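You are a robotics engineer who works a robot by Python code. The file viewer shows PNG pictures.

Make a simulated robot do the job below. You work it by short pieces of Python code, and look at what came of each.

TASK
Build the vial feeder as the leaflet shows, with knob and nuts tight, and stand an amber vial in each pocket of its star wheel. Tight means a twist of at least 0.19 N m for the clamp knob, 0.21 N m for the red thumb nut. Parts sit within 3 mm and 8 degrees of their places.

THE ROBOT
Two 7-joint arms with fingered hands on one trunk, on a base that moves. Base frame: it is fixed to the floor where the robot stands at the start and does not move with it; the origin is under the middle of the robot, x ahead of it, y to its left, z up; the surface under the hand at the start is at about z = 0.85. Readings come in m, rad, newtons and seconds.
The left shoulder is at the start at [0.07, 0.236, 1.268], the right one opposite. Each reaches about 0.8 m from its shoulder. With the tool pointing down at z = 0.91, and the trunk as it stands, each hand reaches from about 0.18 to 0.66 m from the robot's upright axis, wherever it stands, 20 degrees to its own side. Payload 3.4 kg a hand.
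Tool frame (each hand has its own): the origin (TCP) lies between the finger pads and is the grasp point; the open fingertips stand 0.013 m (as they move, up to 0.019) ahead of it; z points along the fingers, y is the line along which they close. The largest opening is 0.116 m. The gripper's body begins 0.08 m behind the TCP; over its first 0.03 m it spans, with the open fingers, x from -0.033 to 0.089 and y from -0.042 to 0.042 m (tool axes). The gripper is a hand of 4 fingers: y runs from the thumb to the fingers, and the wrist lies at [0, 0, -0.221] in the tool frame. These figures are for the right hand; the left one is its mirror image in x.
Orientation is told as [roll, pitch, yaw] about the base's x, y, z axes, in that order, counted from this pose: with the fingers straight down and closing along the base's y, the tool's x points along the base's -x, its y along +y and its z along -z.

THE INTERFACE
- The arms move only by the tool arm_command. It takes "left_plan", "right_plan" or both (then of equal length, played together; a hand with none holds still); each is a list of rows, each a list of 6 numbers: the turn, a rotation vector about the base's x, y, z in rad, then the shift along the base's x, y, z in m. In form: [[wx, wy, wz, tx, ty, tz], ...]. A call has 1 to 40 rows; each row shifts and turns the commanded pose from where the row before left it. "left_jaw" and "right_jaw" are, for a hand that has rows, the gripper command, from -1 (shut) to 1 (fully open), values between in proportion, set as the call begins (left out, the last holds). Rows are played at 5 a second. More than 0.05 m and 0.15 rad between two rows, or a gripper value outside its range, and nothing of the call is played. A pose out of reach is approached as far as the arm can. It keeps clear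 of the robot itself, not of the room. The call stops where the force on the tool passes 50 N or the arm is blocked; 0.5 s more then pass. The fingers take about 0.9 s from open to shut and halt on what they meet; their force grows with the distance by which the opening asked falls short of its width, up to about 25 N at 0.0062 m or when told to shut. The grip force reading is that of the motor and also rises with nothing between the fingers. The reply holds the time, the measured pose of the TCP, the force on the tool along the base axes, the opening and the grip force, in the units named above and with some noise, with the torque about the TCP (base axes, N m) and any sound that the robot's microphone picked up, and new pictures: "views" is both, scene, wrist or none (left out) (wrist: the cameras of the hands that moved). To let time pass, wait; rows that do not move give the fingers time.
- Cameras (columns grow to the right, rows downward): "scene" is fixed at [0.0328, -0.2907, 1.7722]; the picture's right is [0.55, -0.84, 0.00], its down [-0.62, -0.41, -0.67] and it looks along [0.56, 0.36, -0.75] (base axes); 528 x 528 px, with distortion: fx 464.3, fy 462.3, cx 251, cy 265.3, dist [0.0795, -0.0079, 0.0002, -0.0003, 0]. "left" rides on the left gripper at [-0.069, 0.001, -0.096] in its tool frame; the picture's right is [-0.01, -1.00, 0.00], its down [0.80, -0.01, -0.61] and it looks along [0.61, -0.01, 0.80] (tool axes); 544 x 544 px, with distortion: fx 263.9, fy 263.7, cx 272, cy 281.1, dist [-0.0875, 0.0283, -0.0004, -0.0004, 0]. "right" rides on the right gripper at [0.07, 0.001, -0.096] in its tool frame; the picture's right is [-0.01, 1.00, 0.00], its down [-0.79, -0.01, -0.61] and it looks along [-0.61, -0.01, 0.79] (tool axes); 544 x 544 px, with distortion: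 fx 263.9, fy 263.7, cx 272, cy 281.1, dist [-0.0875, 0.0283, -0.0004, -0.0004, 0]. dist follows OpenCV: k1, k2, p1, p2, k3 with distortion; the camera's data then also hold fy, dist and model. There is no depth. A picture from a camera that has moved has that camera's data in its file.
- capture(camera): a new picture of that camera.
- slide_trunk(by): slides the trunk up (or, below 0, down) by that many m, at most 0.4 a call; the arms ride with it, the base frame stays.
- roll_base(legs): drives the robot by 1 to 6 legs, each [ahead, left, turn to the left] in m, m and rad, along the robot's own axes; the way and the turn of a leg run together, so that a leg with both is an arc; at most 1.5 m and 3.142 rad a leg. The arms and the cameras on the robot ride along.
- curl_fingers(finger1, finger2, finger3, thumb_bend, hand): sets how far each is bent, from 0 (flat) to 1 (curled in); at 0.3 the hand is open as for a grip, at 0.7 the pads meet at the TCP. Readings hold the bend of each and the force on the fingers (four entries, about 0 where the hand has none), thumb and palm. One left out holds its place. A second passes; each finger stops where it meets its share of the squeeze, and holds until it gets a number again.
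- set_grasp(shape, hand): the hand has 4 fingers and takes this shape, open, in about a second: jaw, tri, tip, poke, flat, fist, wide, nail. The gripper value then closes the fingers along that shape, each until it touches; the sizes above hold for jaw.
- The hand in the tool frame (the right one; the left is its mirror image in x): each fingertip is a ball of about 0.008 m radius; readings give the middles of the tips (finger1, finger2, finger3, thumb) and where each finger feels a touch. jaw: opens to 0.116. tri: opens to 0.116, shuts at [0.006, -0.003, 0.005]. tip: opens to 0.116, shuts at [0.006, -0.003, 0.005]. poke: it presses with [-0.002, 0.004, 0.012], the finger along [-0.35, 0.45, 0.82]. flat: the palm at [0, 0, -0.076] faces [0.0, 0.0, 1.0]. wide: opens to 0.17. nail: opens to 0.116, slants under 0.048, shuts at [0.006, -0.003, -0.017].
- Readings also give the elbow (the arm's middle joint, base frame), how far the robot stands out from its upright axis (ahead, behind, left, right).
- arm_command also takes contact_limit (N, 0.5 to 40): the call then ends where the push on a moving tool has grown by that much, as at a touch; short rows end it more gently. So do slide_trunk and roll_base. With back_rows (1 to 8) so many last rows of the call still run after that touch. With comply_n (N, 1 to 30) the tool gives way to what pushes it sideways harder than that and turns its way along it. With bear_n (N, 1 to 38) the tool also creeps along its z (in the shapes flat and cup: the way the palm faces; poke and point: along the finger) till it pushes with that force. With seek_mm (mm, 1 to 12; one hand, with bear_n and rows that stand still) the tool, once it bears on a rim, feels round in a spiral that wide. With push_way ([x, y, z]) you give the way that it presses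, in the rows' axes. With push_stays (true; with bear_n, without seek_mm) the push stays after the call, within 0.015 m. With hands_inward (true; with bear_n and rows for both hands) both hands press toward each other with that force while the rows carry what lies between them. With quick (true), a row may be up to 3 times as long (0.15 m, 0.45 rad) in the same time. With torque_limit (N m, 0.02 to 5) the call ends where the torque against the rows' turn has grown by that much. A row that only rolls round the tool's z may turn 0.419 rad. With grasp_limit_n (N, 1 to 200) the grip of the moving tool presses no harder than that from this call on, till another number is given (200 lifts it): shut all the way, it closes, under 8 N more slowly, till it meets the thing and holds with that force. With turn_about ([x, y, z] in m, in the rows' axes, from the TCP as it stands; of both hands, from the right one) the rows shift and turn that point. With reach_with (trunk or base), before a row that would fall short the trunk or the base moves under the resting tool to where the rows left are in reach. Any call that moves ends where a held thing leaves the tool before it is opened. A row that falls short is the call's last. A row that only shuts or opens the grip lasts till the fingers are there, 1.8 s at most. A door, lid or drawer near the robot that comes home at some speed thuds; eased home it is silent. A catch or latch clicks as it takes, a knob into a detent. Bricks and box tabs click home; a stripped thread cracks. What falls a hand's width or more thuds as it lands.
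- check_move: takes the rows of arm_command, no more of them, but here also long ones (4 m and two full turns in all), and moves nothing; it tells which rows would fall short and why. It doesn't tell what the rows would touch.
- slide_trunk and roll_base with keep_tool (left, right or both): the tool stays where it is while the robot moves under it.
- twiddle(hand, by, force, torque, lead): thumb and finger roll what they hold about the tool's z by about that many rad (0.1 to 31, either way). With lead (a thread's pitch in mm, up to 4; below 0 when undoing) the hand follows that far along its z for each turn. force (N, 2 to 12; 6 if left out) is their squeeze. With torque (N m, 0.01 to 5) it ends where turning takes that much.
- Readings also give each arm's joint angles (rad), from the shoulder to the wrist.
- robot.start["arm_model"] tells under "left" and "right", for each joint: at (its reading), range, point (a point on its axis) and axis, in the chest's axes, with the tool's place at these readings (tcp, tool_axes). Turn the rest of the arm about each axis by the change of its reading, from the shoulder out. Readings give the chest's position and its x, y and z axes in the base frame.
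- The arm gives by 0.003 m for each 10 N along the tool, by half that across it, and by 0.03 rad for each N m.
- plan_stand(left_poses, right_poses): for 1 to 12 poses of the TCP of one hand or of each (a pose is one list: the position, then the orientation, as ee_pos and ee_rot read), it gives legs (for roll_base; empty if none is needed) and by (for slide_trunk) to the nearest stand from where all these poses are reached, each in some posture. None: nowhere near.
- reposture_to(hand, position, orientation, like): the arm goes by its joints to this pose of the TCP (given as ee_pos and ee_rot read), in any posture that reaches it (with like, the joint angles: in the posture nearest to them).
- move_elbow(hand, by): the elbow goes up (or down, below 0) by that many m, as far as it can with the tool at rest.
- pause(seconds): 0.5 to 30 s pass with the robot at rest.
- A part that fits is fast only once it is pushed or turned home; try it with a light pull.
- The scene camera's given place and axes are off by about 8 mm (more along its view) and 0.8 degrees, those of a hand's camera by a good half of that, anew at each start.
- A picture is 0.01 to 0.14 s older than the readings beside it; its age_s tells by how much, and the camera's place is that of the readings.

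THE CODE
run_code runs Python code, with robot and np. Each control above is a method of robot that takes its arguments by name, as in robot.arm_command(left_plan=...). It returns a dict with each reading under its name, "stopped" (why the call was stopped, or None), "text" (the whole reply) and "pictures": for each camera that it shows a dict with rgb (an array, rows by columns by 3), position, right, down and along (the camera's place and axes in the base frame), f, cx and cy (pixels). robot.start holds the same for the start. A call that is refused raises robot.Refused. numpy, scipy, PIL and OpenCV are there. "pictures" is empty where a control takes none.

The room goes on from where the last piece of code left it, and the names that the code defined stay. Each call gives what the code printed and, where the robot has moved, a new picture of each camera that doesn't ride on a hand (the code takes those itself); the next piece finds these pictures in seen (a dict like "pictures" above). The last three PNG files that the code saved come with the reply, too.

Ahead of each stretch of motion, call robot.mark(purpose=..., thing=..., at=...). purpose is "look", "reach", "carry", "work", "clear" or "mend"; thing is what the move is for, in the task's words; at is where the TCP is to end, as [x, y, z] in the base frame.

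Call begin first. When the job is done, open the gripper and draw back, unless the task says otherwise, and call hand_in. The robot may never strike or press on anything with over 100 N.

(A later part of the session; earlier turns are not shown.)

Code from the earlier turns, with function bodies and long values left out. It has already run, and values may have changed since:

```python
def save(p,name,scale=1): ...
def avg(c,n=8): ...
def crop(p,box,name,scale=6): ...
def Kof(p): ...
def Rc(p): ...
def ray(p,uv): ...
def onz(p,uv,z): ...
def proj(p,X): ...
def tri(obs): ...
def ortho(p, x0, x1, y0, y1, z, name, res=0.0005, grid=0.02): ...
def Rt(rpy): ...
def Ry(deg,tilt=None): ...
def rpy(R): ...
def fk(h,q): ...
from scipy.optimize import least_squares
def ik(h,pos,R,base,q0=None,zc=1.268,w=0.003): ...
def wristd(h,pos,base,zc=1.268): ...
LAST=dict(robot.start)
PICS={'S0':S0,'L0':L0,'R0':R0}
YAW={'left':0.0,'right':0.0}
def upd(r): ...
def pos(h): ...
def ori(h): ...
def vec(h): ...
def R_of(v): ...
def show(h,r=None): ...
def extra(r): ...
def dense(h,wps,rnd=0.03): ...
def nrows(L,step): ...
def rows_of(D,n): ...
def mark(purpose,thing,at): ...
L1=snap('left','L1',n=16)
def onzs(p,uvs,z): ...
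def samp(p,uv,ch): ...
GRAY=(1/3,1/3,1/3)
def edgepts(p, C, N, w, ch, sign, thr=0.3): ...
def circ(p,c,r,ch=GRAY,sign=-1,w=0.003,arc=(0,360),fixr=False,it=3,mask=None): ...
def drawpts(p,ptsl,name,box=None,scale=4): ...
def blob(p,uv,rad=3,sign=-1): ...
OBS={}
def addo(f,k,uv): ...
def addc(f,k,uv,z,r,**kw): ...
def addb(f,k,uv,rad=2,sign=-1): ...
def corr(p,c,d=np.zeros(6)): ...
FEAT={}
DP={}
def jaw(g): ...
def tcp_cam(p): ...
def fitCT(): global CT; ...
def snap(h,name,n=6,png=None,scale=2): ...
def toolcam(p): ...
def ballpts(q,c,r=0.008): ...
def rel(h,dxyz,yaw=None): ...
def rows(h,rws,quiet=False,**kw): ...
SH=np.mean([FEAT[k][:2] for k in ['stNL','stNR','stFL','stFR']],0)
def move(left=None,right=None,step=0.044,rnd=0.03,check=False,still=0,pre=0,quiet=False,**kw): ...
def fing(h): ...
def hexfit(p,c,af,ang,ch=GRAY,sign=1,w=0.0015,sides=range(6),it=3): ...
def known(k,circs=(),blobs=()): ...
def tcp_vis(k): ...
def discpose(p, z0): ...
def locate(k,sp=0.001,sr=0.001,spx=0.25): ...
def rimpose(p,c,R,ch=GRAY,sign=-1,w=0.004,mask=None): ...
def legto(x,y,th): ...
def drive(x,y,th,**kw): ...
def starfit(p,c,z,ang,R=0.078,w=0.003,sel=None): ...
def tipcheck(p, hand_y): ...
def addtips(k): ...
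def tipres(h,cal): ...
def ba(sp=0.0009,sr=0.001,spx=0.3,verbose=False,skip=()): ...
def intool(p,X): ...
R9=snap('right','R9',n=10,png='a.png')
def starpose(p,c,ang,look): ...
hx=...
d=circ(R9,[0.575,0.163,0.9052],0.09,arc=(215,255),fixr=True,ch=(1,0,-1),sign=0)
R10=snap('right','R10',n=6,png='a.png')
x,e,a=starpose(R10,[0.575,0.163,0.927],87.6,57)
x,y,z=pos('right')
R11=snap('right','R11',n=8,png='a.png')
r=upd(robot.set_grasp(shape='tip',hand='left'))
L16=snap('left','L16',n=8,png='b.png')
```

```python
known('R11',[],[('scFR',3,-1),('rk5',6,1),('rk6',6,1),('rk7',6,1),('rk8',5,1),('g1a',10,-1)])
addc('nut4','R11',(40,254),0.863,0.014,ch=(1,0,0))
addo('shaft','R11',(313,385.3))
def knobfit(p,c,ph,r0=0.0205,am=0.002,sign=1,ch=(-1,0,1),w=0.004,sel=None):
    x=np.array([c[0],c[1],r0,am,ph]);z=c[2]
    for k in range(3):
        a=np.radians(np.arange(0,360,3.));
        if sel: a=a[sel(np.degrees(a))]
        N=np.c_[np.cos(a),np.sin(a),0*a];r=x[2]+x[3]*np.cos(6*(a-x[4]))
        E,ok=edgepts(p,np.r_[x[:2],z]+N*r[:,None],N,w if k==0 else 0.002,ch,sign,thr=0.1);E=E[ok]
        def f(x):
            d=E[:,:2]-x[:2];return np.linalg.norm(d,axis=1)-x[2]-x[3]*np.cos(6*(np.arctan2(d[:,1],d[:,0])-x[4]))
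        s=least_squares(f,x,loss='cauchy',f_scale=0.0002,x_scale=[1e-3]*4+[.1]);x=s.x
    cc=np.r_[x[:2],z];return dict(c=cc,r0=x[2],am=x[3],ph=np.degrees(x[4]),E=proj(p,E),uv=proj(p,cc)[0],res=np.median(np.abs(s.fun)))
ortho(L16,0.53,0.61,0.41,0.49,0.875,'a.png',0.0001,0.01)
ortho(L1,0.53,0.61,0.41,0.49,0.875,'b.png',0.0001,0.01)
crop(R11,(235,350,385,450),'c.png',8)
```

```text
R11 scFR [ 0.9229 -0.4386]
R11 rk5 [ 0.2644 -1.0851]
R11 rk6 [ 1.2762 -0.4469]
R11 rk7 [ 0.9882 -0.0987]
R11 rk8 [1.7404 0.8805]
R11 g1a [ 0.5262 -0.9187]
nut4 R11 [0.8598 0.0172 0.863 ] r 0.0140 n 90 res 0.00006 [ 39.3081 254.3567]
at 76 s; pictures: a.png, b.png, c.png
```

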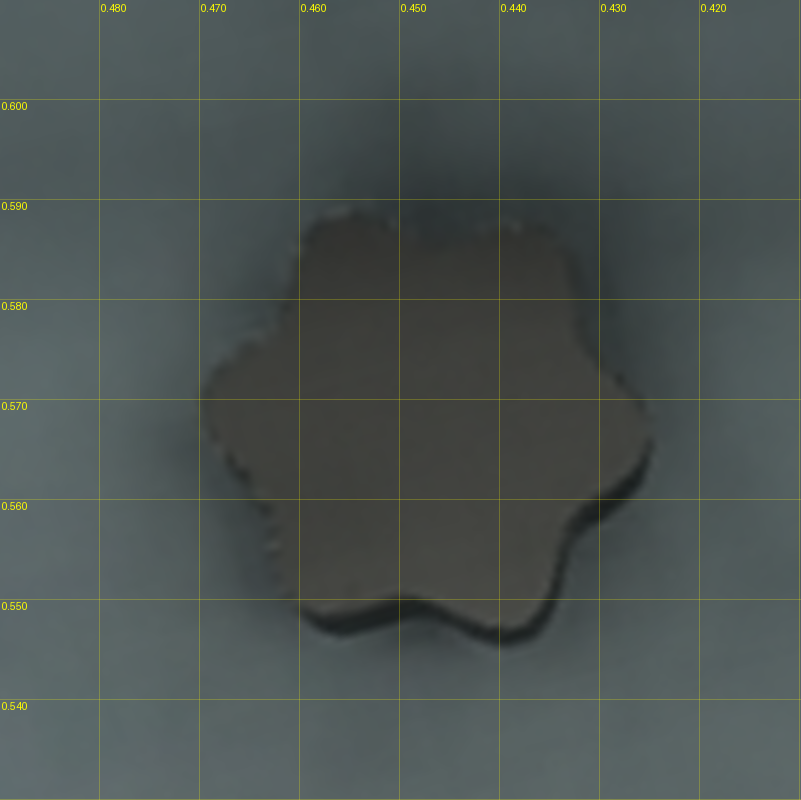

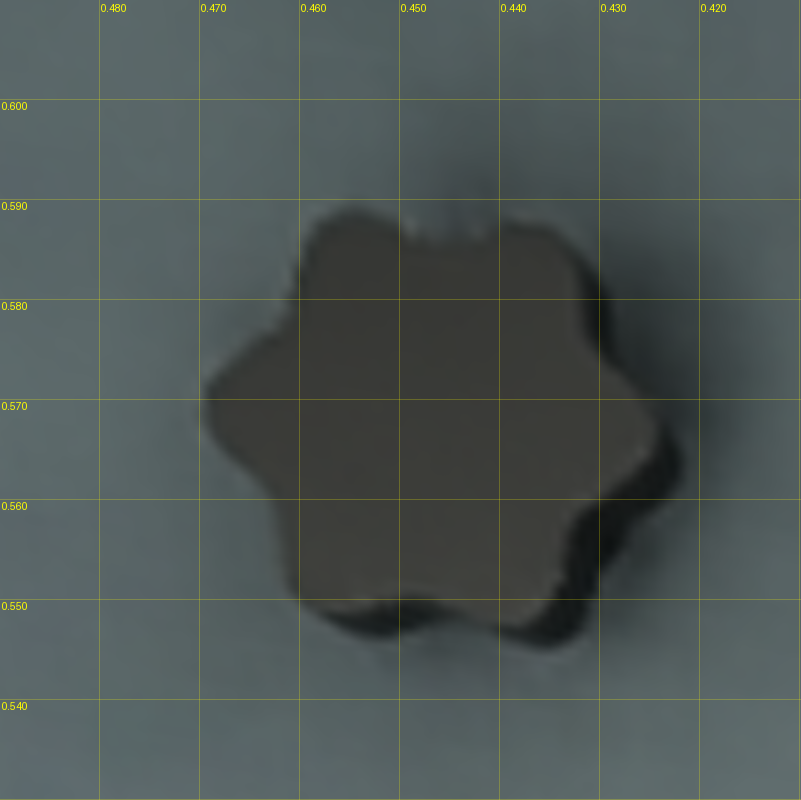

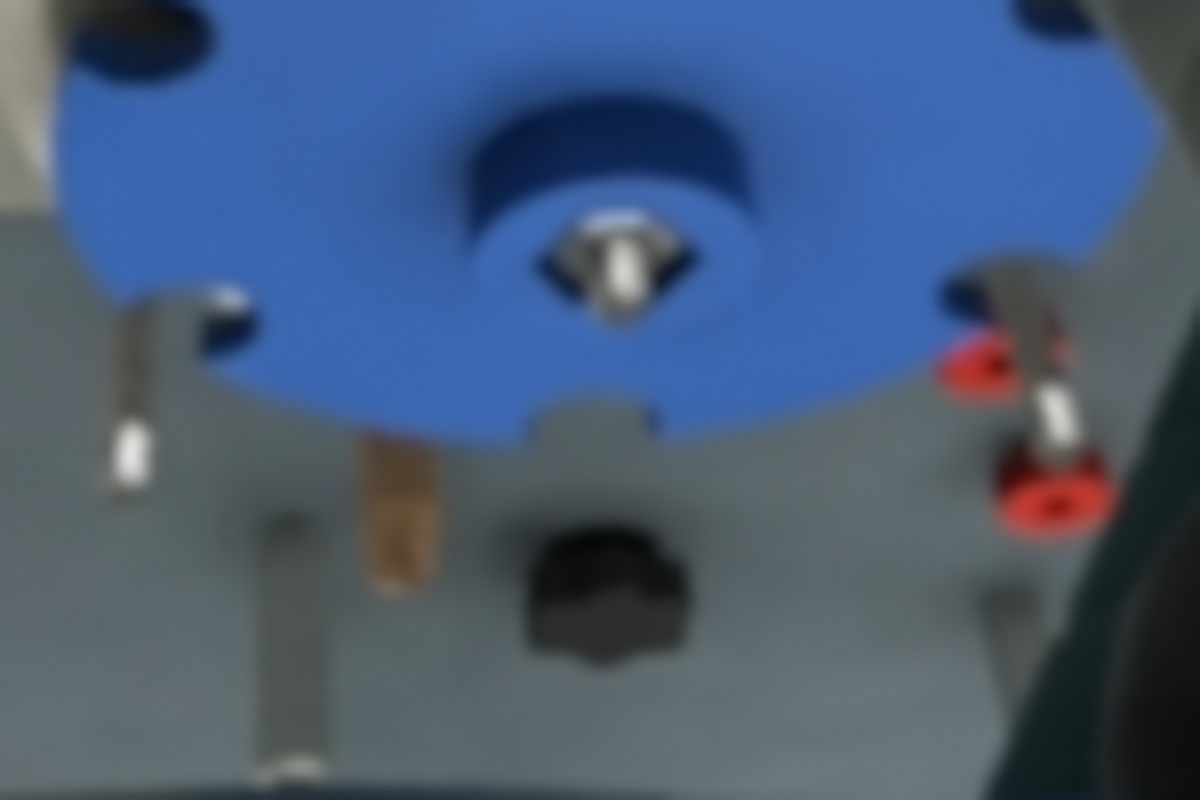

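```python
OBS['shaft'].pop('R11');locate('R11')
for k in ['L1','L15']:
    o=knobfit(PICS[k],[0.568,0.447,0.875],np.radians(25),ch=(-1,0,1));addo('knob',k,o['uv']);print(k,{a:b for a,b in o.items() if a!='E'})
print(tri([(PICS[k],OBS['knob'][k]) for k in ['L1','L15']]+[(R11,(235+607/8-.5,350+628/8-.5))]))
mark('reach','clamp knob',[0.568,0.447,0.91])
r=move(left=[[0.568,0.447,0.95,-155],[0.568,0.447,0.91,-155]],left_jaw=jaw(0.06),step=0.03,still=1);fing('left');print(r['left_bend'])
L17=snap('left','L17',n=8,png='a.png')
```

```text
locate R11 [ 0.7   0.54  0.37 -0.36  0.79 -3.75] {'nut4': [1.4, -0.5], 'g1a': [0.1, 0.2], 'scFR': [0.1, 0.2], 'rk5': [0.5, 0.4], 'rk6': [-0.5, 0.1], 'rk7': [-0.1, -0.0], 'rk8': [-0.7, -0.7]} tcp [ 0.5993 -0.0317  1.0018]
L1 {'c': array([0.568 , 0.4468, 0.875 ]), 'r0': np.float64(0.020384181516324422), 'am': np.float64(0.0022897928219996998), 'ph': np.float64(26.089787798061), 'uv': array([378.0131, 160.5052]), 'res': np.float64(0.00016267993559152986)}
L15 {'c': array([0.5682, 0.4478, 0.875 ]), 'r0': np.float64(0.02021397871231865), 'am': np.float64(0.0023341534047590417), 'ph': np.float64(26.027641355428706), 'uv': array([274.6954, 172.1577]), 'res': np.float64(0.00016667268994609432)}
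(array([0.5701, 0.4485, 0.8699]), [array([-0.1,  0.6]), array([0.1, 0.7]), array([ 0.5, -0.2])])
left pos [0.5678, 0.4476, 0.9098] rot [   0.06   -0.11 -154.87] F [0.3, -0.4, 0.0] T [0.0, 0.03, 0.04] gap 0.0592 grip 0.1 q [0.918, 1.408, -1.326, 2.075, 1.279, -1.274, -0.691] stopped None t 77.5
  > left joints allow a turn about the tool's z of: [2.269, -3.665]
left tips [[-0.0189, 0.0373, 0.0054], [0.0187, 0.0385, 0.0051], [0.019, -0.0377, 0.003], [-0.0189, -0.038, 0.0052]] f [0.0, 0.0, 0.0, 0.0, 0.0, 0.0]
[0.5, 0.49, 0.5, 0.49]
L17 tcp by cam [0.568  0.4469 0.9099] [   0.     -0.03 -154.79] reading [0.5678 0.4476 0.9098]
at 77 s; pictures: scene, a.png
```

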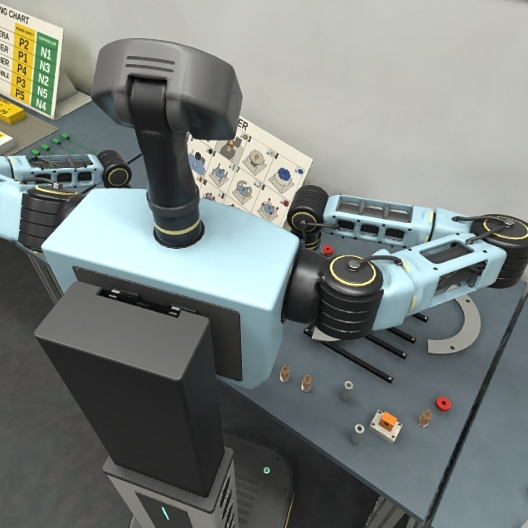

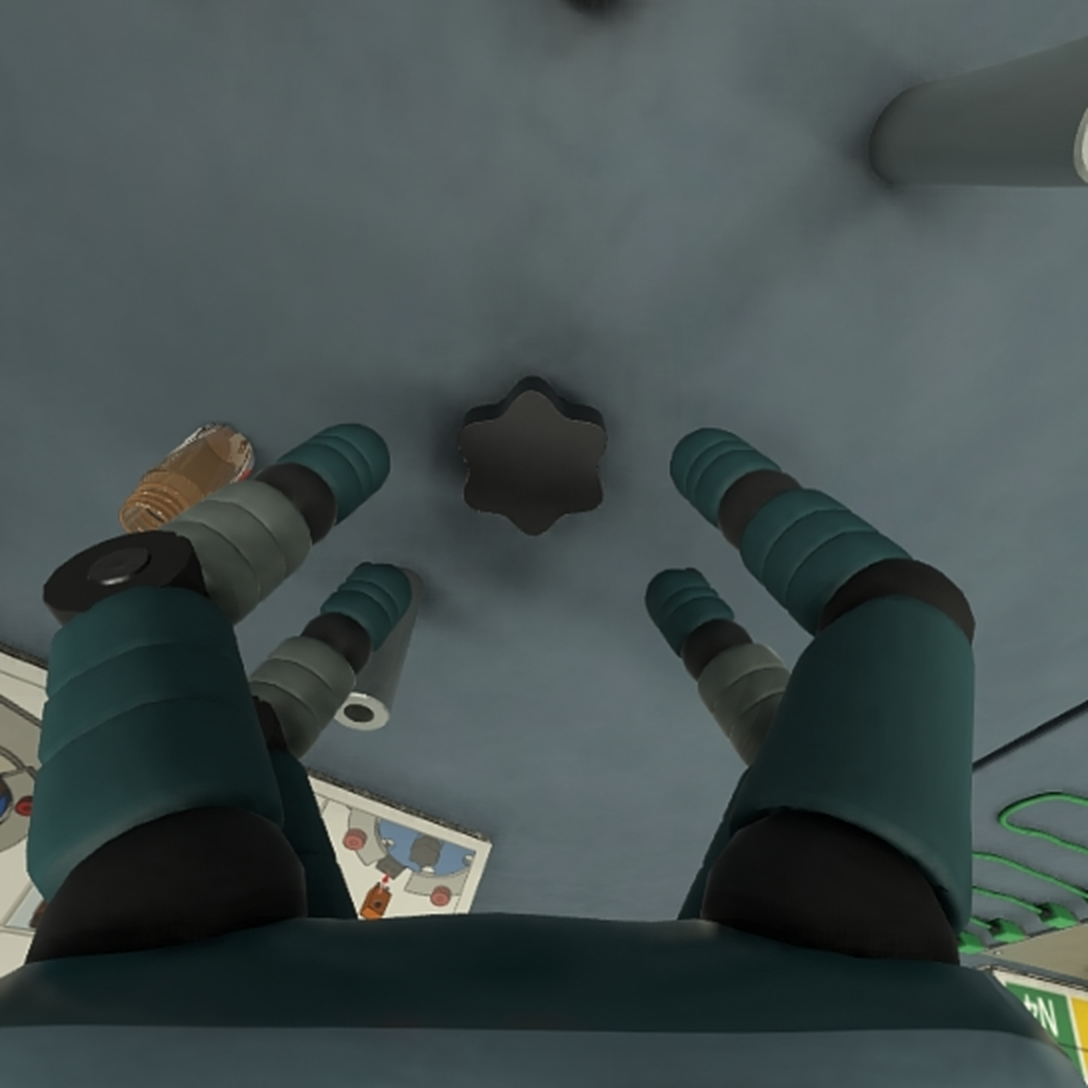

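```python
for z in [0.870,0.873,0.876]:
    for k in ['L1','L15','L17']:
        p=PICS[k];o=knobfit(p,onz(p,OBS['knob'].get(k,(266,233)),z),np.radians(26),ch=(-1,0,1),w=0.003);print(z,k,o['c'],'%.5f %.5f %.1f'%(o['r0'],o['am'],o['ph']),intool(p,o['c']) if k=='L17' else '')
drawpts(L17,[o['E']],'a.png',(215,175,320,280),9)
```

```text
0.87 L1 [0.5694 0.4485 0.87  ] 0.02072 0.00233 26.1 
0.87 L15 [0.5695 0.4482 0.87  ] 0.02067 0.00239 26.0 
0.87 L17 [0.5702 0.4479 0.87  ] 0.02071 0.00240 26.1 [0.0025 0.     0.0399]
0.873 L1 [0.5685 0.4474 0.873 ] 0.02052 0.00230 26.1 
0.873 L15 [0.5687 0.4479 0.873 ] 0.02040 0.00236 26.0 
0.873 L17 [0.5688 0.4473 0.873 ] 0.02025 0.00235 26.1 [ 0.0009 -0.      0.0369]
0.876 L1 [0.5677 0.4464 0.876 ] 0.02032 0.00228 26.1 
0.876 L15 [0.5679 0.4477 0.876 ] 0.02012 0.00232 26.0 
0.876 L17 [0.5673 0.4467 0.876 ] 0.01979 0.00229 26.1 [-0.0007 -0.0001  0.0339]
at 77 s; pictures: a.png
```

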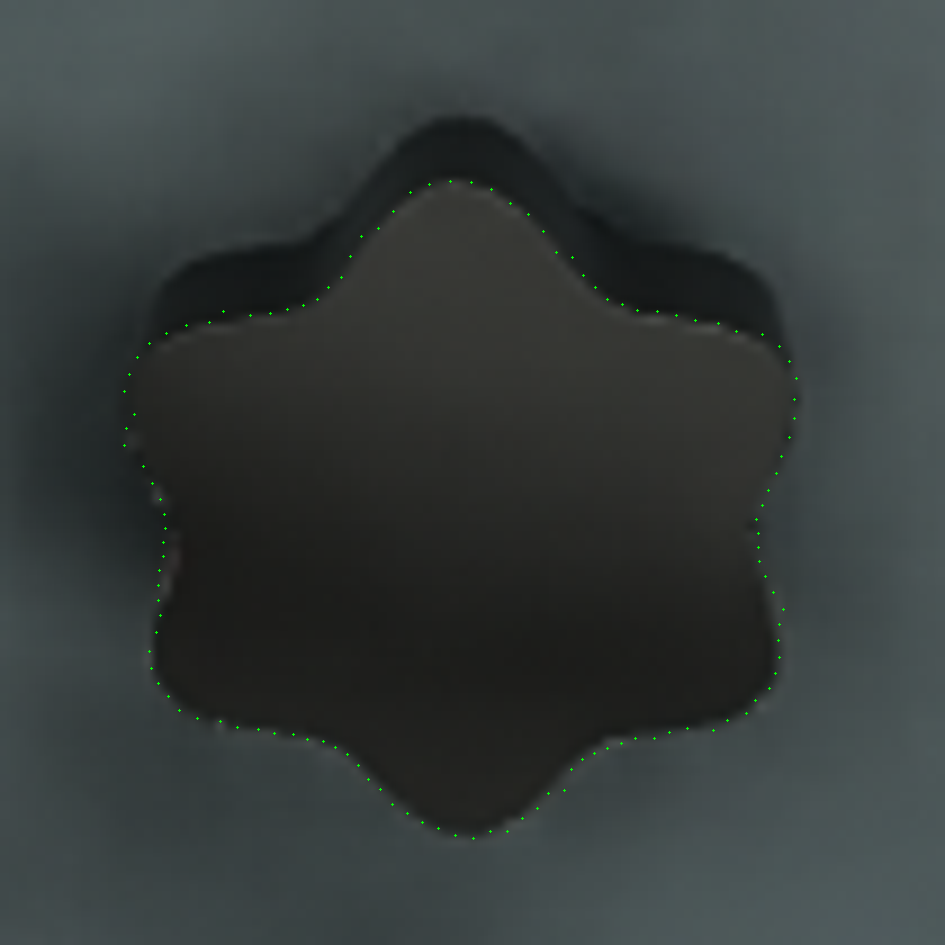

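```python
def grip(h,n=6,lim=None,first=(0,0,0)):
    kw={} if lim is None else {'grasp_limit_n':lim}
    r=rows(h,[list(first)]+[[0,0,0]]*(n-1),jaw=-1,**kw);fing(h);return r
d=ori('left')@np.array([0.002,0,0])
mark('reach','clamp knob',[0.5697,0.4477,0.8695])
r=move(left=[rel('left',[d[0],d[1],-0.02],-183),rel('left',[d[0],d[1],-0.0405],-184)],left_jaw=jaw(0.052),step=0.03,rnd=0.015)
L18=snap('left','L18',n=6)
o=knobfit(L18,[0.5697,0.4477,0.871],np.radians(26),ch=(-1,0,1),w=0.003);t=intool(L18,o['c']);print(o['c'],o['r0'],o['ph'],t)
d=ori('left')@np.array([t[0],t[1],0]) if np.hypot(t[0],t[1])>0.0008 else np.zeros(3)
r=grip('left',6,12,d)
L19=snap('left','L19',n=8,png='a.png')
```

```text
left pos [0.5675, 0.4469, 0.8679] rot [ -0.11   0.23 175.9 ] F [-0.5, 0.8, 0.4] T [0.01, 0.02, 0.03] gap 0.0519 grip 0.1 q [0.855, 1.353, -1.368, 2.0, 1.204, -1.183, -1.19] stopped None t 79.7
  > left joints allow a turn about the tool's z of: [1.745, -4.189]
L18 tcp by cam [0.5676 0.4473 0.8684] [ -0.13   0.24 176.06] reading [0.5675 0.4469 0.8679]
[0.5691 0.4479 0.871 ] 0.020473552144890873 25.9979557244777 [ 0.0015 -0.0008 -0.0026]
left pos [0.5694, 0.4485, 0.8691] rot [ -0.11   0.23 175.9 ] F [-0.8, 1.5, 0.6] T [0.01, 0.0, 0.0] gap 0.0214 grip 11.8 q [0.857, 1.346, -1.367, 1.993, 1.206, -1.187, -1.192] stopped None t 81.5
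  > left joints allow a turn about the tool's z of: [1.745, -4.189]
left tips [[-0.0197, 0.0201, 0.0041], [0.0191, 0.0183, 0.0045], [0.0186, -0.0156, 0.0044], [-0.0194, -0.0164, 0.0043]] f [10.7, 11.0, 11.1, 0.0, 10.8, 0.1]
L19 tcp by cam [0.569  0.4479 0.8681] [ -0.17   0.29 176.08] reading [0.5694 0.4485 0.8691]
at 81 s; pictures: scene, a.png
```

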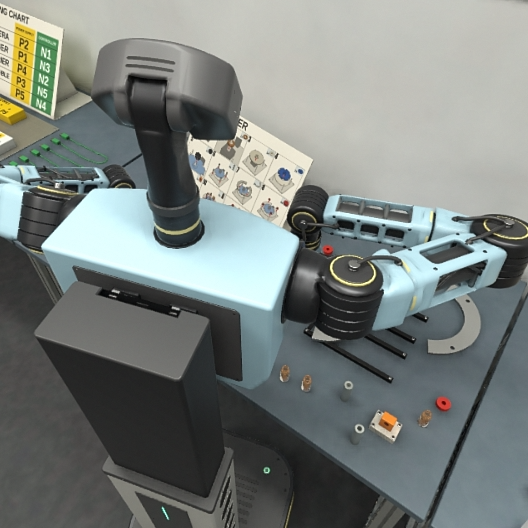

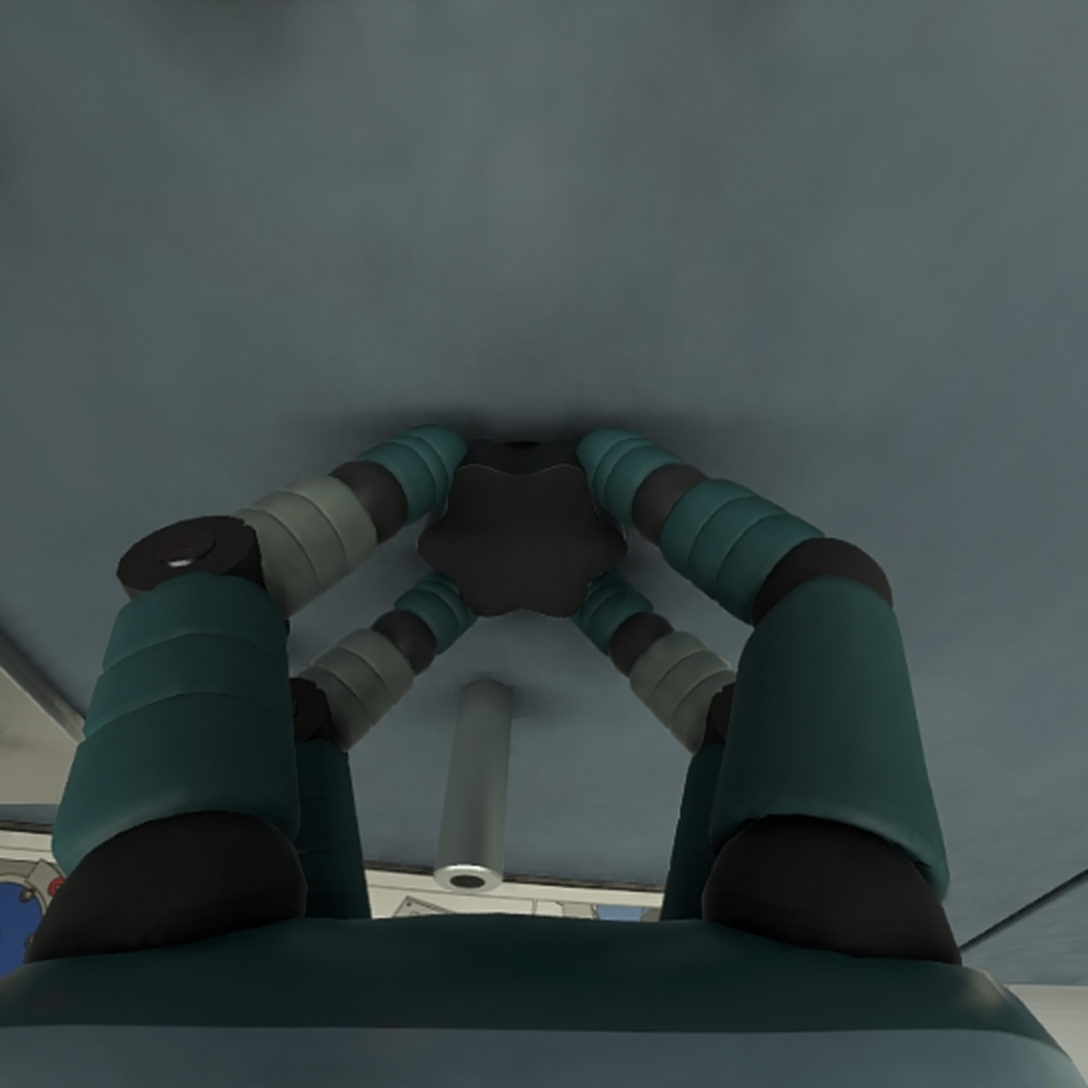

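```python
o=knobfit(L19,[0.5691,0.4479,0.871],np.radians(26),ch=GRAY,sign=0,w=0.002);t=intool(L19,o['c']);print(o['c'],o['r0'],o['ph'],t,o['res'])
x,y,z=pos('left')
mark('carry','clamp knob',[SH[0],SH[1],0.98])
Lw=[[x,y,0.94,-184],[x,y-0.03,0.995,-160],[SH[0],SH[1]+0.03,0.995,-35],[SH[0],SH[1],0.985,-15],[SH[0],SH[1],0.978,-15]]
r=move(left=Lw,step=0.045,still=2);fing('left')
L20=snap('left','L20',n=10,png='a.png');R12=snap('right','R12',n=8,png='b.png')
```

```text
[0.568  0.4465 0.871 ] 0.020559725914736034 26.476879990794863 [-0.0008  0.0015 -0.003 ] 0.00015412526258601334
left pos [0.5761, 0.1612, 0.9764] rot [ -0.23  -0.11 -14.9 ] F [-0.1, -0.3, 0.4] T [-0.02, 0.01, -0.02] gap 0.0219 grip 11.9 q [1.038, 0.578, -1.351, 2.262, 1.171, -1.775, 2.648] stopped None t 88.3
  > left joints allow a turn about the tool's z of: [5.76, -0.349]
left tips [[-0.0181, 0.0191, 0.0042], [0.0191, 0.0183, 0.0045], [0.0186, -0.0156, 0.0044], [-0.0186, -0.0174, 0.0034]] f [11.4, 11.2, 12.1, 0.0, 11.3, 0.1]
L20 tcp by cam [0.5766 0.1621 0.9793] [ -0.29  -0.04 -14.83] reading [0.5761 0.1612 0.9764]
R12 tcp by cam [ 0.5987 -0.0328  1.001 ] [-0.39  0.13 84.77] reading [ 0.5982 -0.0339  1.0017]
at 88 s; pictures: scene, a.png, b.png
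```

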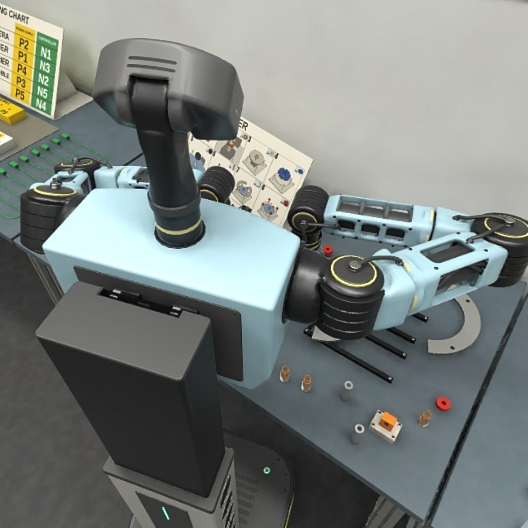

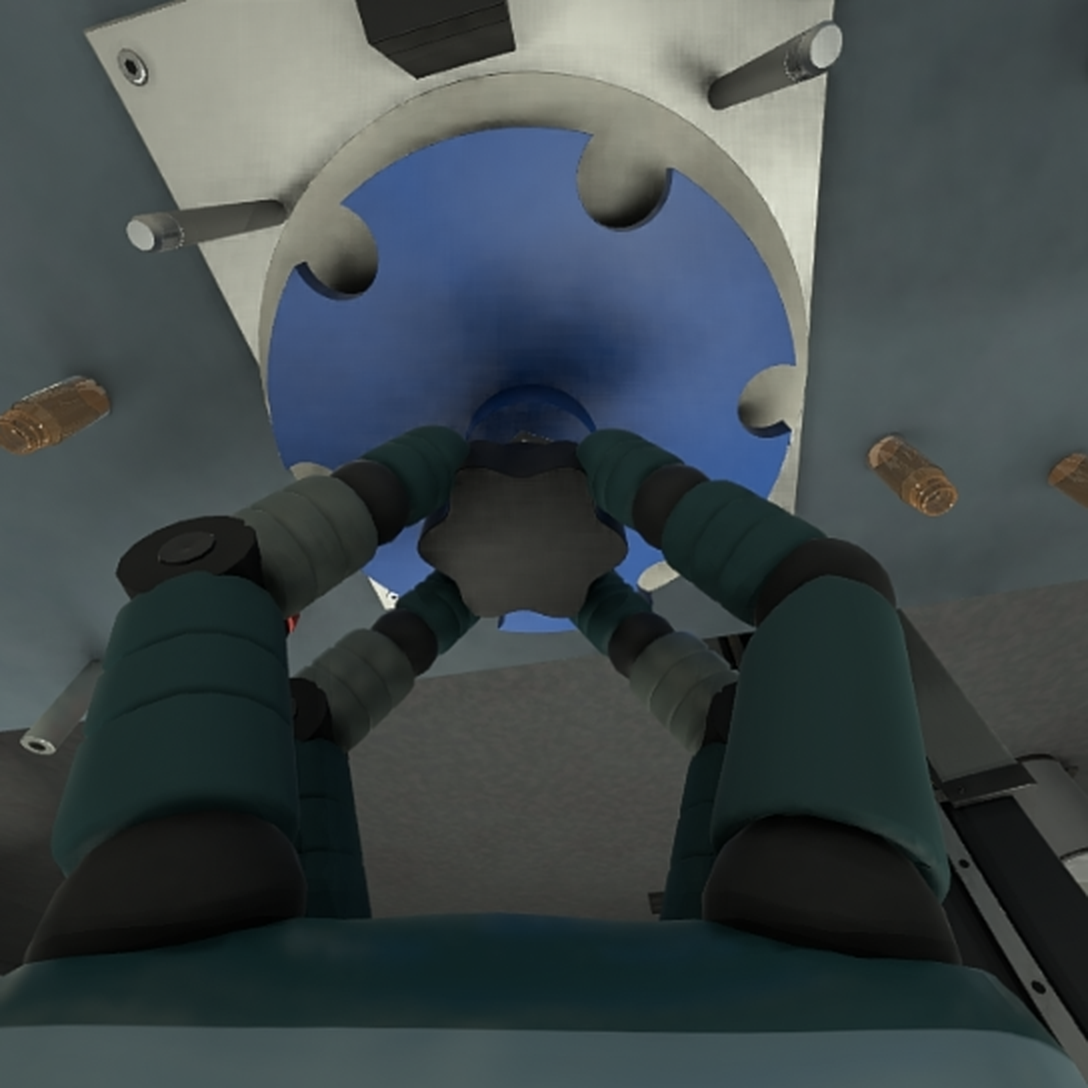

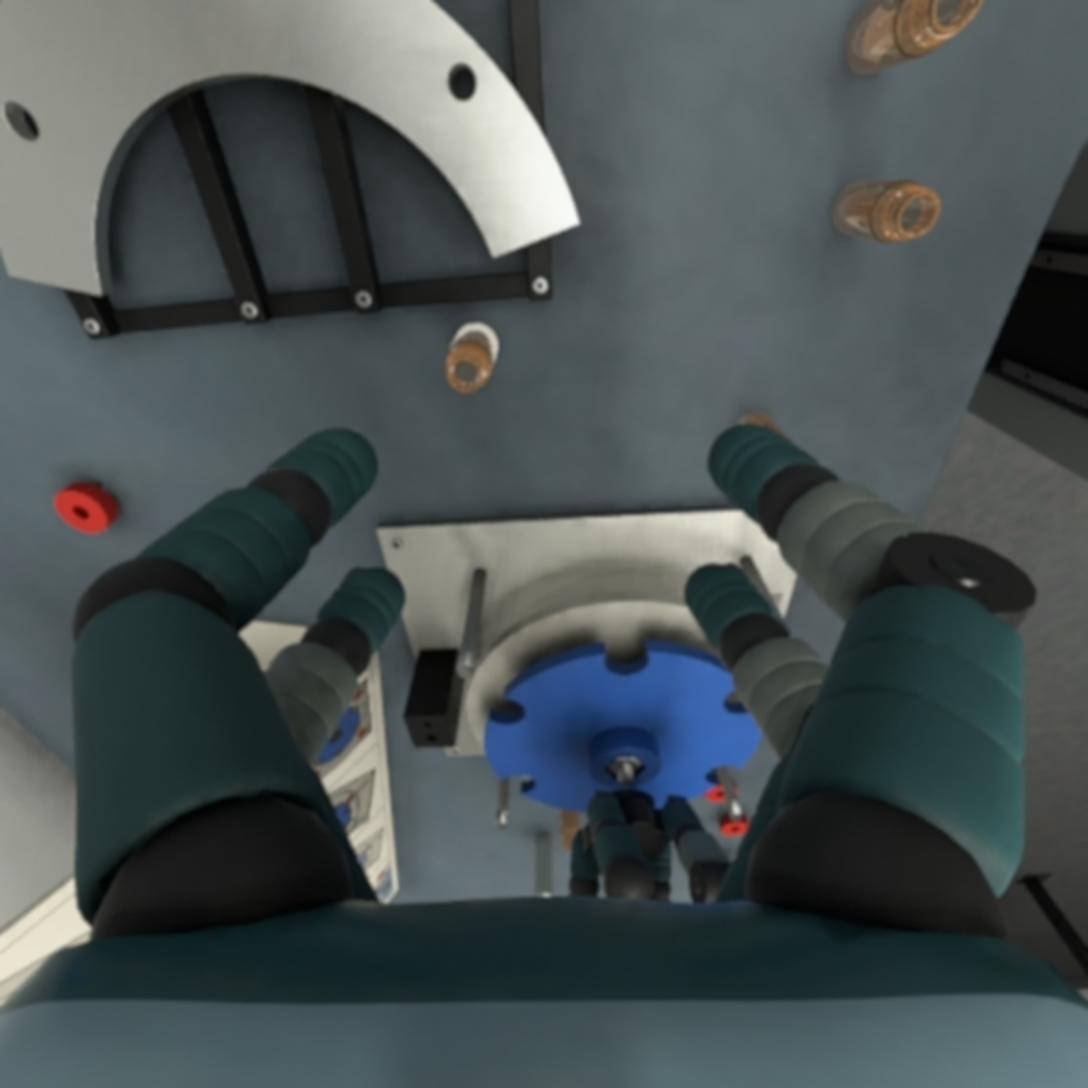

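```python
known('L20',['stFR','stFL'],[('scFL',5,-1),('sp1',3,-1)])
ba(verbose=False);print(DP['L20']*1000,{f:FEAT[f] for f in ['shaft','stFR','stFL','stNL','stNR']})
x,e,a=starpose(L20,[0.575,0.163,0.927],87.6,165);print('star',x,e)
t0,R0_=tcp_vis('L20');print('tcp',t0)
def knobtool(p,z=-0.003,ph=30,sel=None):
    q=toolcam(p);q2=dict(q)
    # flip so that z is up for the plane routines
    F=np.diag([1,-1,-1.]);q2['position']=F@q['position']
    for k in ['right','down','along']: q2[k]=F@q[k]
    o=knobfit(q2,[0,-0.001,-z],np.radians(ph),ch=(1,-1,0),sign=-1,w=0.0025,sel=sel);o['c']=F@o['c'];return o
for k in ['L19','L20']:
    o=knobtool(PICS[k]);print(k,o['c'],o['r0'],o['am'],o['ph'],o['res'])
kb=t0+R0_@np.array([o['c'][0],o['c'][1],0.0165]);print('knob bottom',kb,'shift',FEAT['shaft']-kb)
drawpts(L20,[o['E']],'a.png',(190,180,340,330),7)
crop(R12,(270,355,370,455),'b.png',9)
```

```text
L20 stFR [ 0.0007 -0.0008  0.    ] 0.0030 0.00002
L20 stFL [0.0009 0.0005 0.    ] 0.0030 0.00003
L20 scFL [-0.8266 -0.7362]
L20 sp1 [-0.8386  0.8975]
cost 156.55242514735863 n 275
CAL {'left': array([  3.6369,  -0.9296,   0.6303, -12.2537,   0.2881,  -5.6257]), 'right': array([-0.5914,  1.1617,  0.3698, -1.4535,  5.6744,  1.5491])} sd [0.2007 0.5622 0.5921 0.992  0.976  0.9192 0.2606 0.5916 0.5648 1.1039 1.0345 0.9982]
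[-0.269   0.2643 -0.977  -0.2079 -0.2801 -0.2714] {'shaft': array([0.5752, 0.163 , 0.9489]), 'stFR': array([0.6487, 0.0834, 0.9349]), 'stFL': array([0.6547, 0.2364, 0.9349]), 'stNL': array([0.5018, 0.2425, 0.935 ]), 'stNR': array([0.4958, 0.0898, 0.9349])}
star [0.5751 0.1628 0.9275 0.0025 0.0008] 1.8500310781245644e-05
tcp [0.5763 0.1624 0.9783]
L19 [-0.0009  0.0015 -0.003 ] 0.020561985356036167 0.0024085406092466417 30.33568004355551 0.00023733095812998166
L20 [-0.0007  0.0013 -0.003 ] 0.02064950706488544 0.002394658890686316 30.336106950688524 0.0002733040334856303
knob bottom [0.5773 0.1633 0.9617] shift [-0.0021 -0.0004 -0.0128]
at 88 s; pictures: a.png, b.png
```

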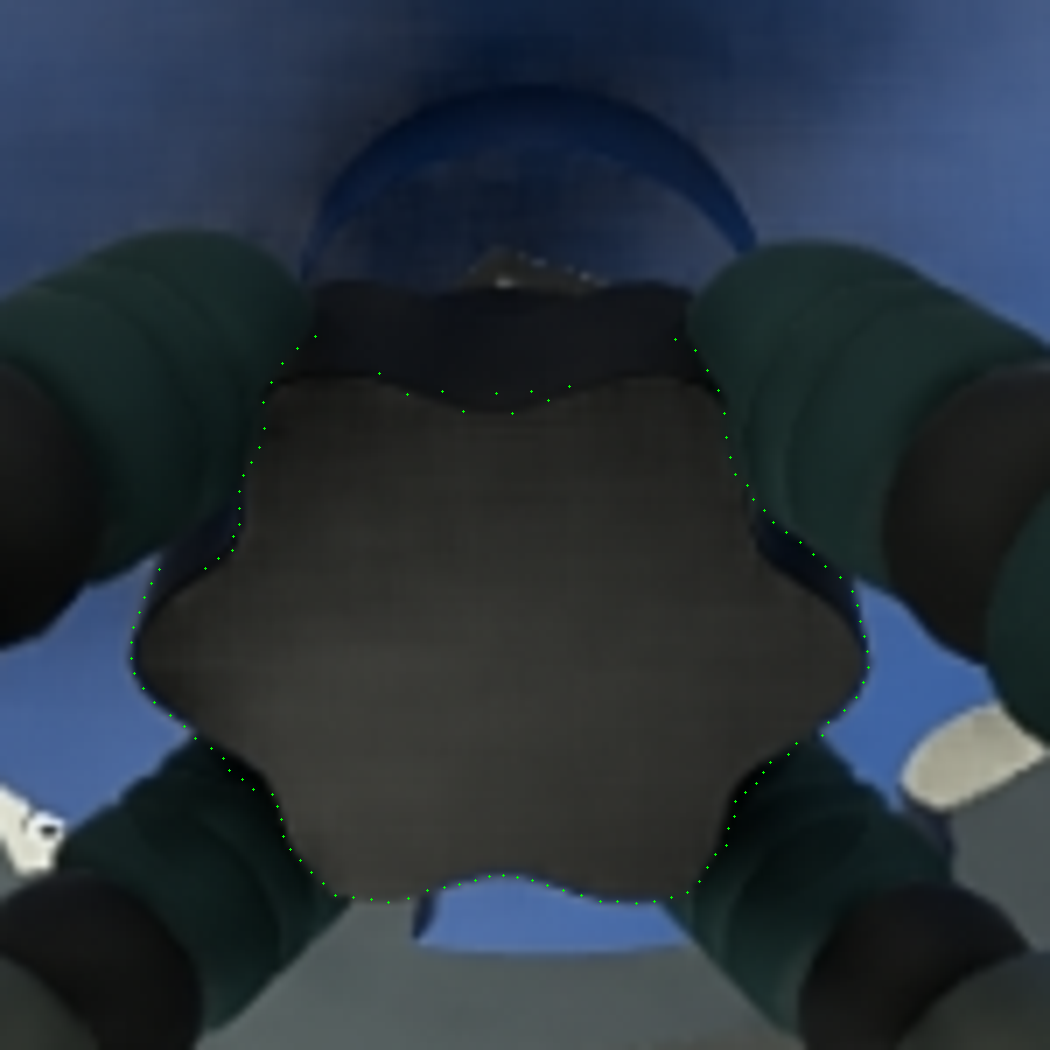

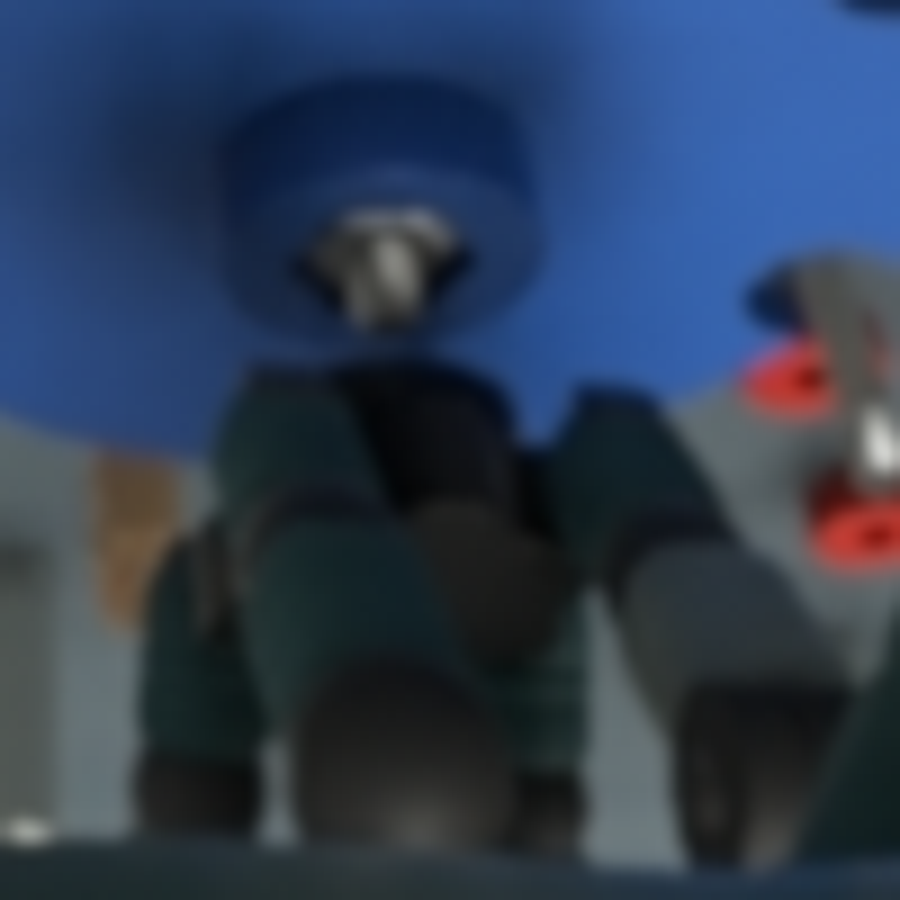

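```python
mark('carry','clamp knob',[SH[0],SH[1],0.962])
r=rows('left',[[0.003,0.001,0,-0.002,-0.0004,-0.005]]+[[0,0,-0.002]]*9,contact_limit=3);fing('left')
L21=snap('left','L21',n=8,png='a.png')
def loc(k,circs=(),blobs=()):
    known(k,circs,blobs);locate(k);return tcp_vis(k)
t0,R0_=loc('L21',['stFR','stFL'],[('scFL',5,-1),('sp1',3,-1)])
o=knobtool(L21);kb=t0+R0_@np.array([o['c'][0],o['c'][1],0.0165]);print(o['c'],'knob bottom',kb,'shift',FEAT['shaft']-kb)
```

```text
left pos [0.5726, 0.1627, 0.9631] rot [  0.06   0.34 -14.84] F [0.6, -0.3, 2.1] T [-0.02, 0.05, -0.03] gap 0.0223 grip 12.0 q [1.016, 0.579, -1.379, 2.246, 1.131, -1.758, 2.637] stopped stopped in row 9 (left hand): the force on the tool changed by as much as was asked; the commanded pose now lies on the row's line, as far along as the tool got t 90.6
  > left joints allow a turn about the tool's z of: [5.76, -0.524]
  > stopped in row 9 (left hand): the force on the tool changed by as much as was asked; the commanded pose now lies on the row's line, as far along as the tool got
left tips [[-0.0181, 0.0191, 0.0042], [0.0191, 0.0183, 0.0045], [0.0186, -0.0156, 0.0044], [-0.0186, -0.0174, 0.0034]] f [12.0, 11.9, 12.9, 0.0, 11.9, 0.0]
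L21 tcp by cam [0.5744 0.1627 0.9644] [  0.15   0.37 -14.91] reading [0.5726 0.1627 0.9631]
L21 stFR [0.0003 0.0002 0.    ] 0.0030 0.00002
L21 stFL [0.0005 0.001  0.    ] 0.0030 0.00003
L21 scFL [-2.5928 -1.2484]
L21 sp1 [-1.5321  0.8993]
locate L21 [-0.28 -0.32 -0.69 -1.13  0.13  0.8 ] {'sp1': [-0.1, -0.2], 'scFL': [0.1, 0.1], 'stFR': [0.0, -0.1], 'stFL': [-0.0, 0.2]} tcp [0.5741 0.1622 0.9637]
[-0.0004  0.001  -0.003 ] knob bottom [0.5747 0.1632 0.9472] shift [ 0.0006 -0.0002  0.0017]
at 91 s; pictures: scene, a.png
```

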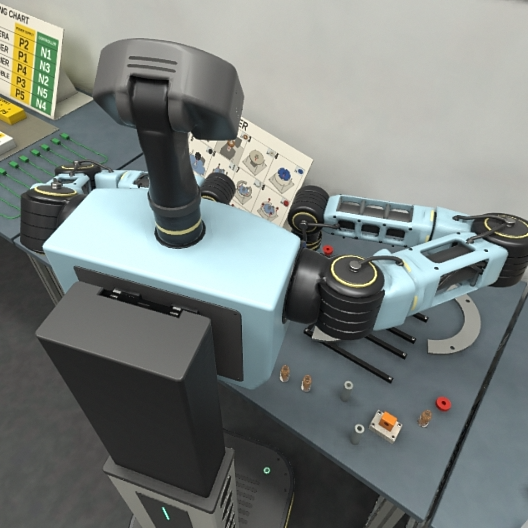

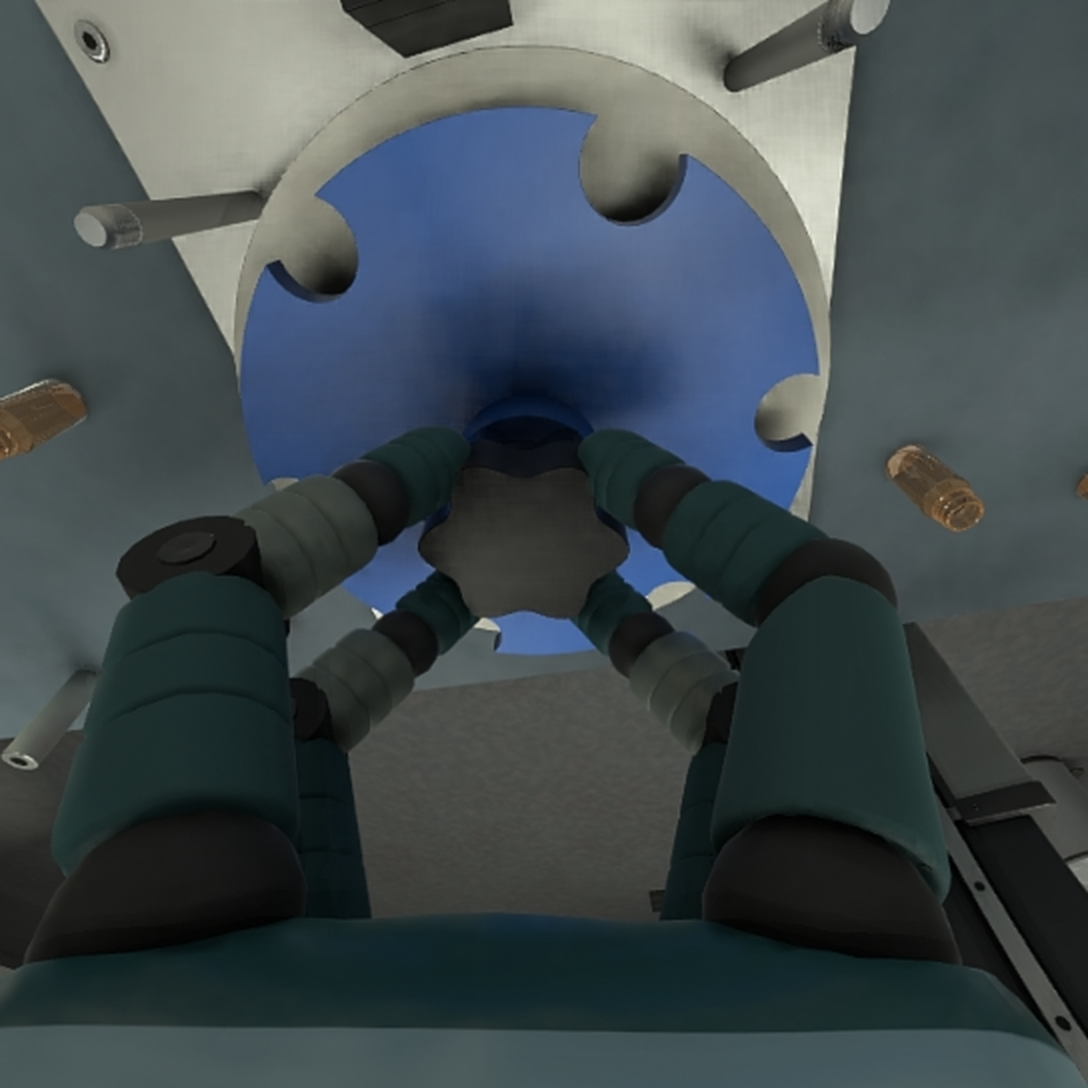

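```python
def spin(h,ang,per=0.35,dz=0.0,about=None,**kw):
    n=int(np.ceil(abs(ang)/per));rws=[[0,0,ang/n,0,0,dz/n]]*n;y0=YAW[h]
    if about is not None: kw['turn_about']=[float(a) for a in about]
    q0=LAST[h+'_joint angles'][6]
    r=rows(h,rws,quiet=True,**kw)
    dq=np.degrees(LAST[h+'_joint angles'][6]-q0)*(1 if h=='left' else -1)
    y=np.degrees(LAST[h+'_ee_rot'][2]);YAW[h]=y+360*round((y0+dq-y)/360)
    show(h);extra(r);print('  turned %.1f'%(YAW[h]-y0));return r
mark('work','clamp knob',[SH[0],SH[1],0.962])
ab=FEAT['shaft']-t0;ab[2]=0;ab=kb-t0;ab[2]=0;print(ab)
try:
    r=spin('left',-np.radians(300),0.35,about=ab,bear_n=3,torque_limit=0.15)
except robot.Refused as e:
    print('refused',e)
fing('left')
```

```text
[0.0006 0.0009 0.    ]
left pos [0.5747, 0.1621, 0.9627] rot [ 0.17  0.23 44.75] F [-0.8, -3.6, 1.5] T [-0.03, -0.07, 0.0] gap 0.0221 grip 12.3 q [1.435, 0.583, -1.747, 2.241, 1.326, -1.449, -2.501] stopped None t 94.4
  > left joints allow a turn about the tool's z of: [0.524, -5.76]
  turned -300.4
left tips [[-0.0181, 0.0191, 0.0042], [0.0191, 0.0183, 0.0045], [0.0193, -0.0162, 0.0044], [-0.019, -0.0177, 0.0039]] f [10.8, 11.4, 13.8, 0.1, 10.8, 0.1]
at 94 s; pictures: scene
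```

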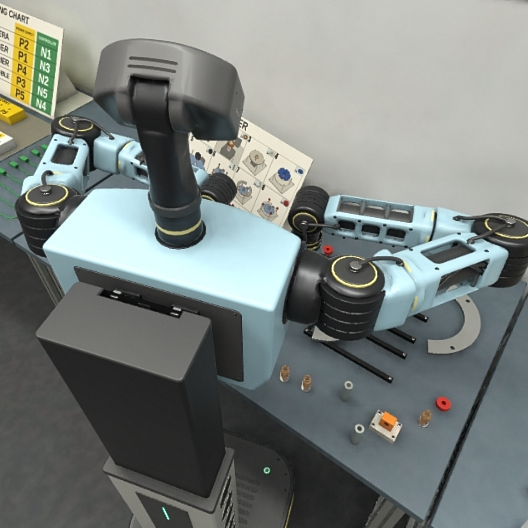

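```python
L22=snap('left','L22',n=8,png='a.png')
t0,R0_=loc('L22',[],[('sp1',3,-1)]) if 0 else tcp_cam(L22)
x,e,a=starpose(L22,[0.575,0.163,0.927],87.6,225);print('star',x,e,intool(L22,x[:3]))
x,e,a=starpose(L21,[0.575,0.163,0.927],87.6,165);print('star before',x,e,intool(L21,x[:3]))
o=knobtool(L22);print(o['c'],o['ph'])
r=rows('left',[[0,0.0004,0.0008],[0,0,0.0008],[0,0,0],[0,0,0],[0,0,0]]);print([ (k,v) for k,v in r.items() if 'mean' in k])
```

```text
L22 tcp by cam [0.5755 0.1624 0.9639] [ 0.27  0.12 44.87] reading [0.5747 0.1621 0.9627]
star [ 0.5754  0.1637  0.9286 -0.0003 -0.0018] 2.1100914659955006e-05 [-0.0009  0.0008  0.0354]
star before [ 0.5751  0.1627  0.9273  0.0016 -0.0041] 2.1949387949575516e-05 [-0.0011  0.0006  0.0364]
[-0.0004  0.001  -0.003 ] 30.39967571689059
left pos [0.5746, 0.1621, 0.9629] rot [ 0.23  0.   44.63] F [0.1, -3.8, -0.9] T [-0.07, -0.04, 0.05] gap 0.022 grip 11.2 q [1.435, 0.581, -1.747, 2.244, 1.323, -1.449, -2.499] stopped None t 95.4
  > left joints allow a turn about the tool's z of: [0.524, -5.76]
[('left_mean force', [0.28, -3.76, -0.85]), ('right_mean force', [-0.1, 0.04, -0.12])]
at 95 s; pictures: scene, a.png
```

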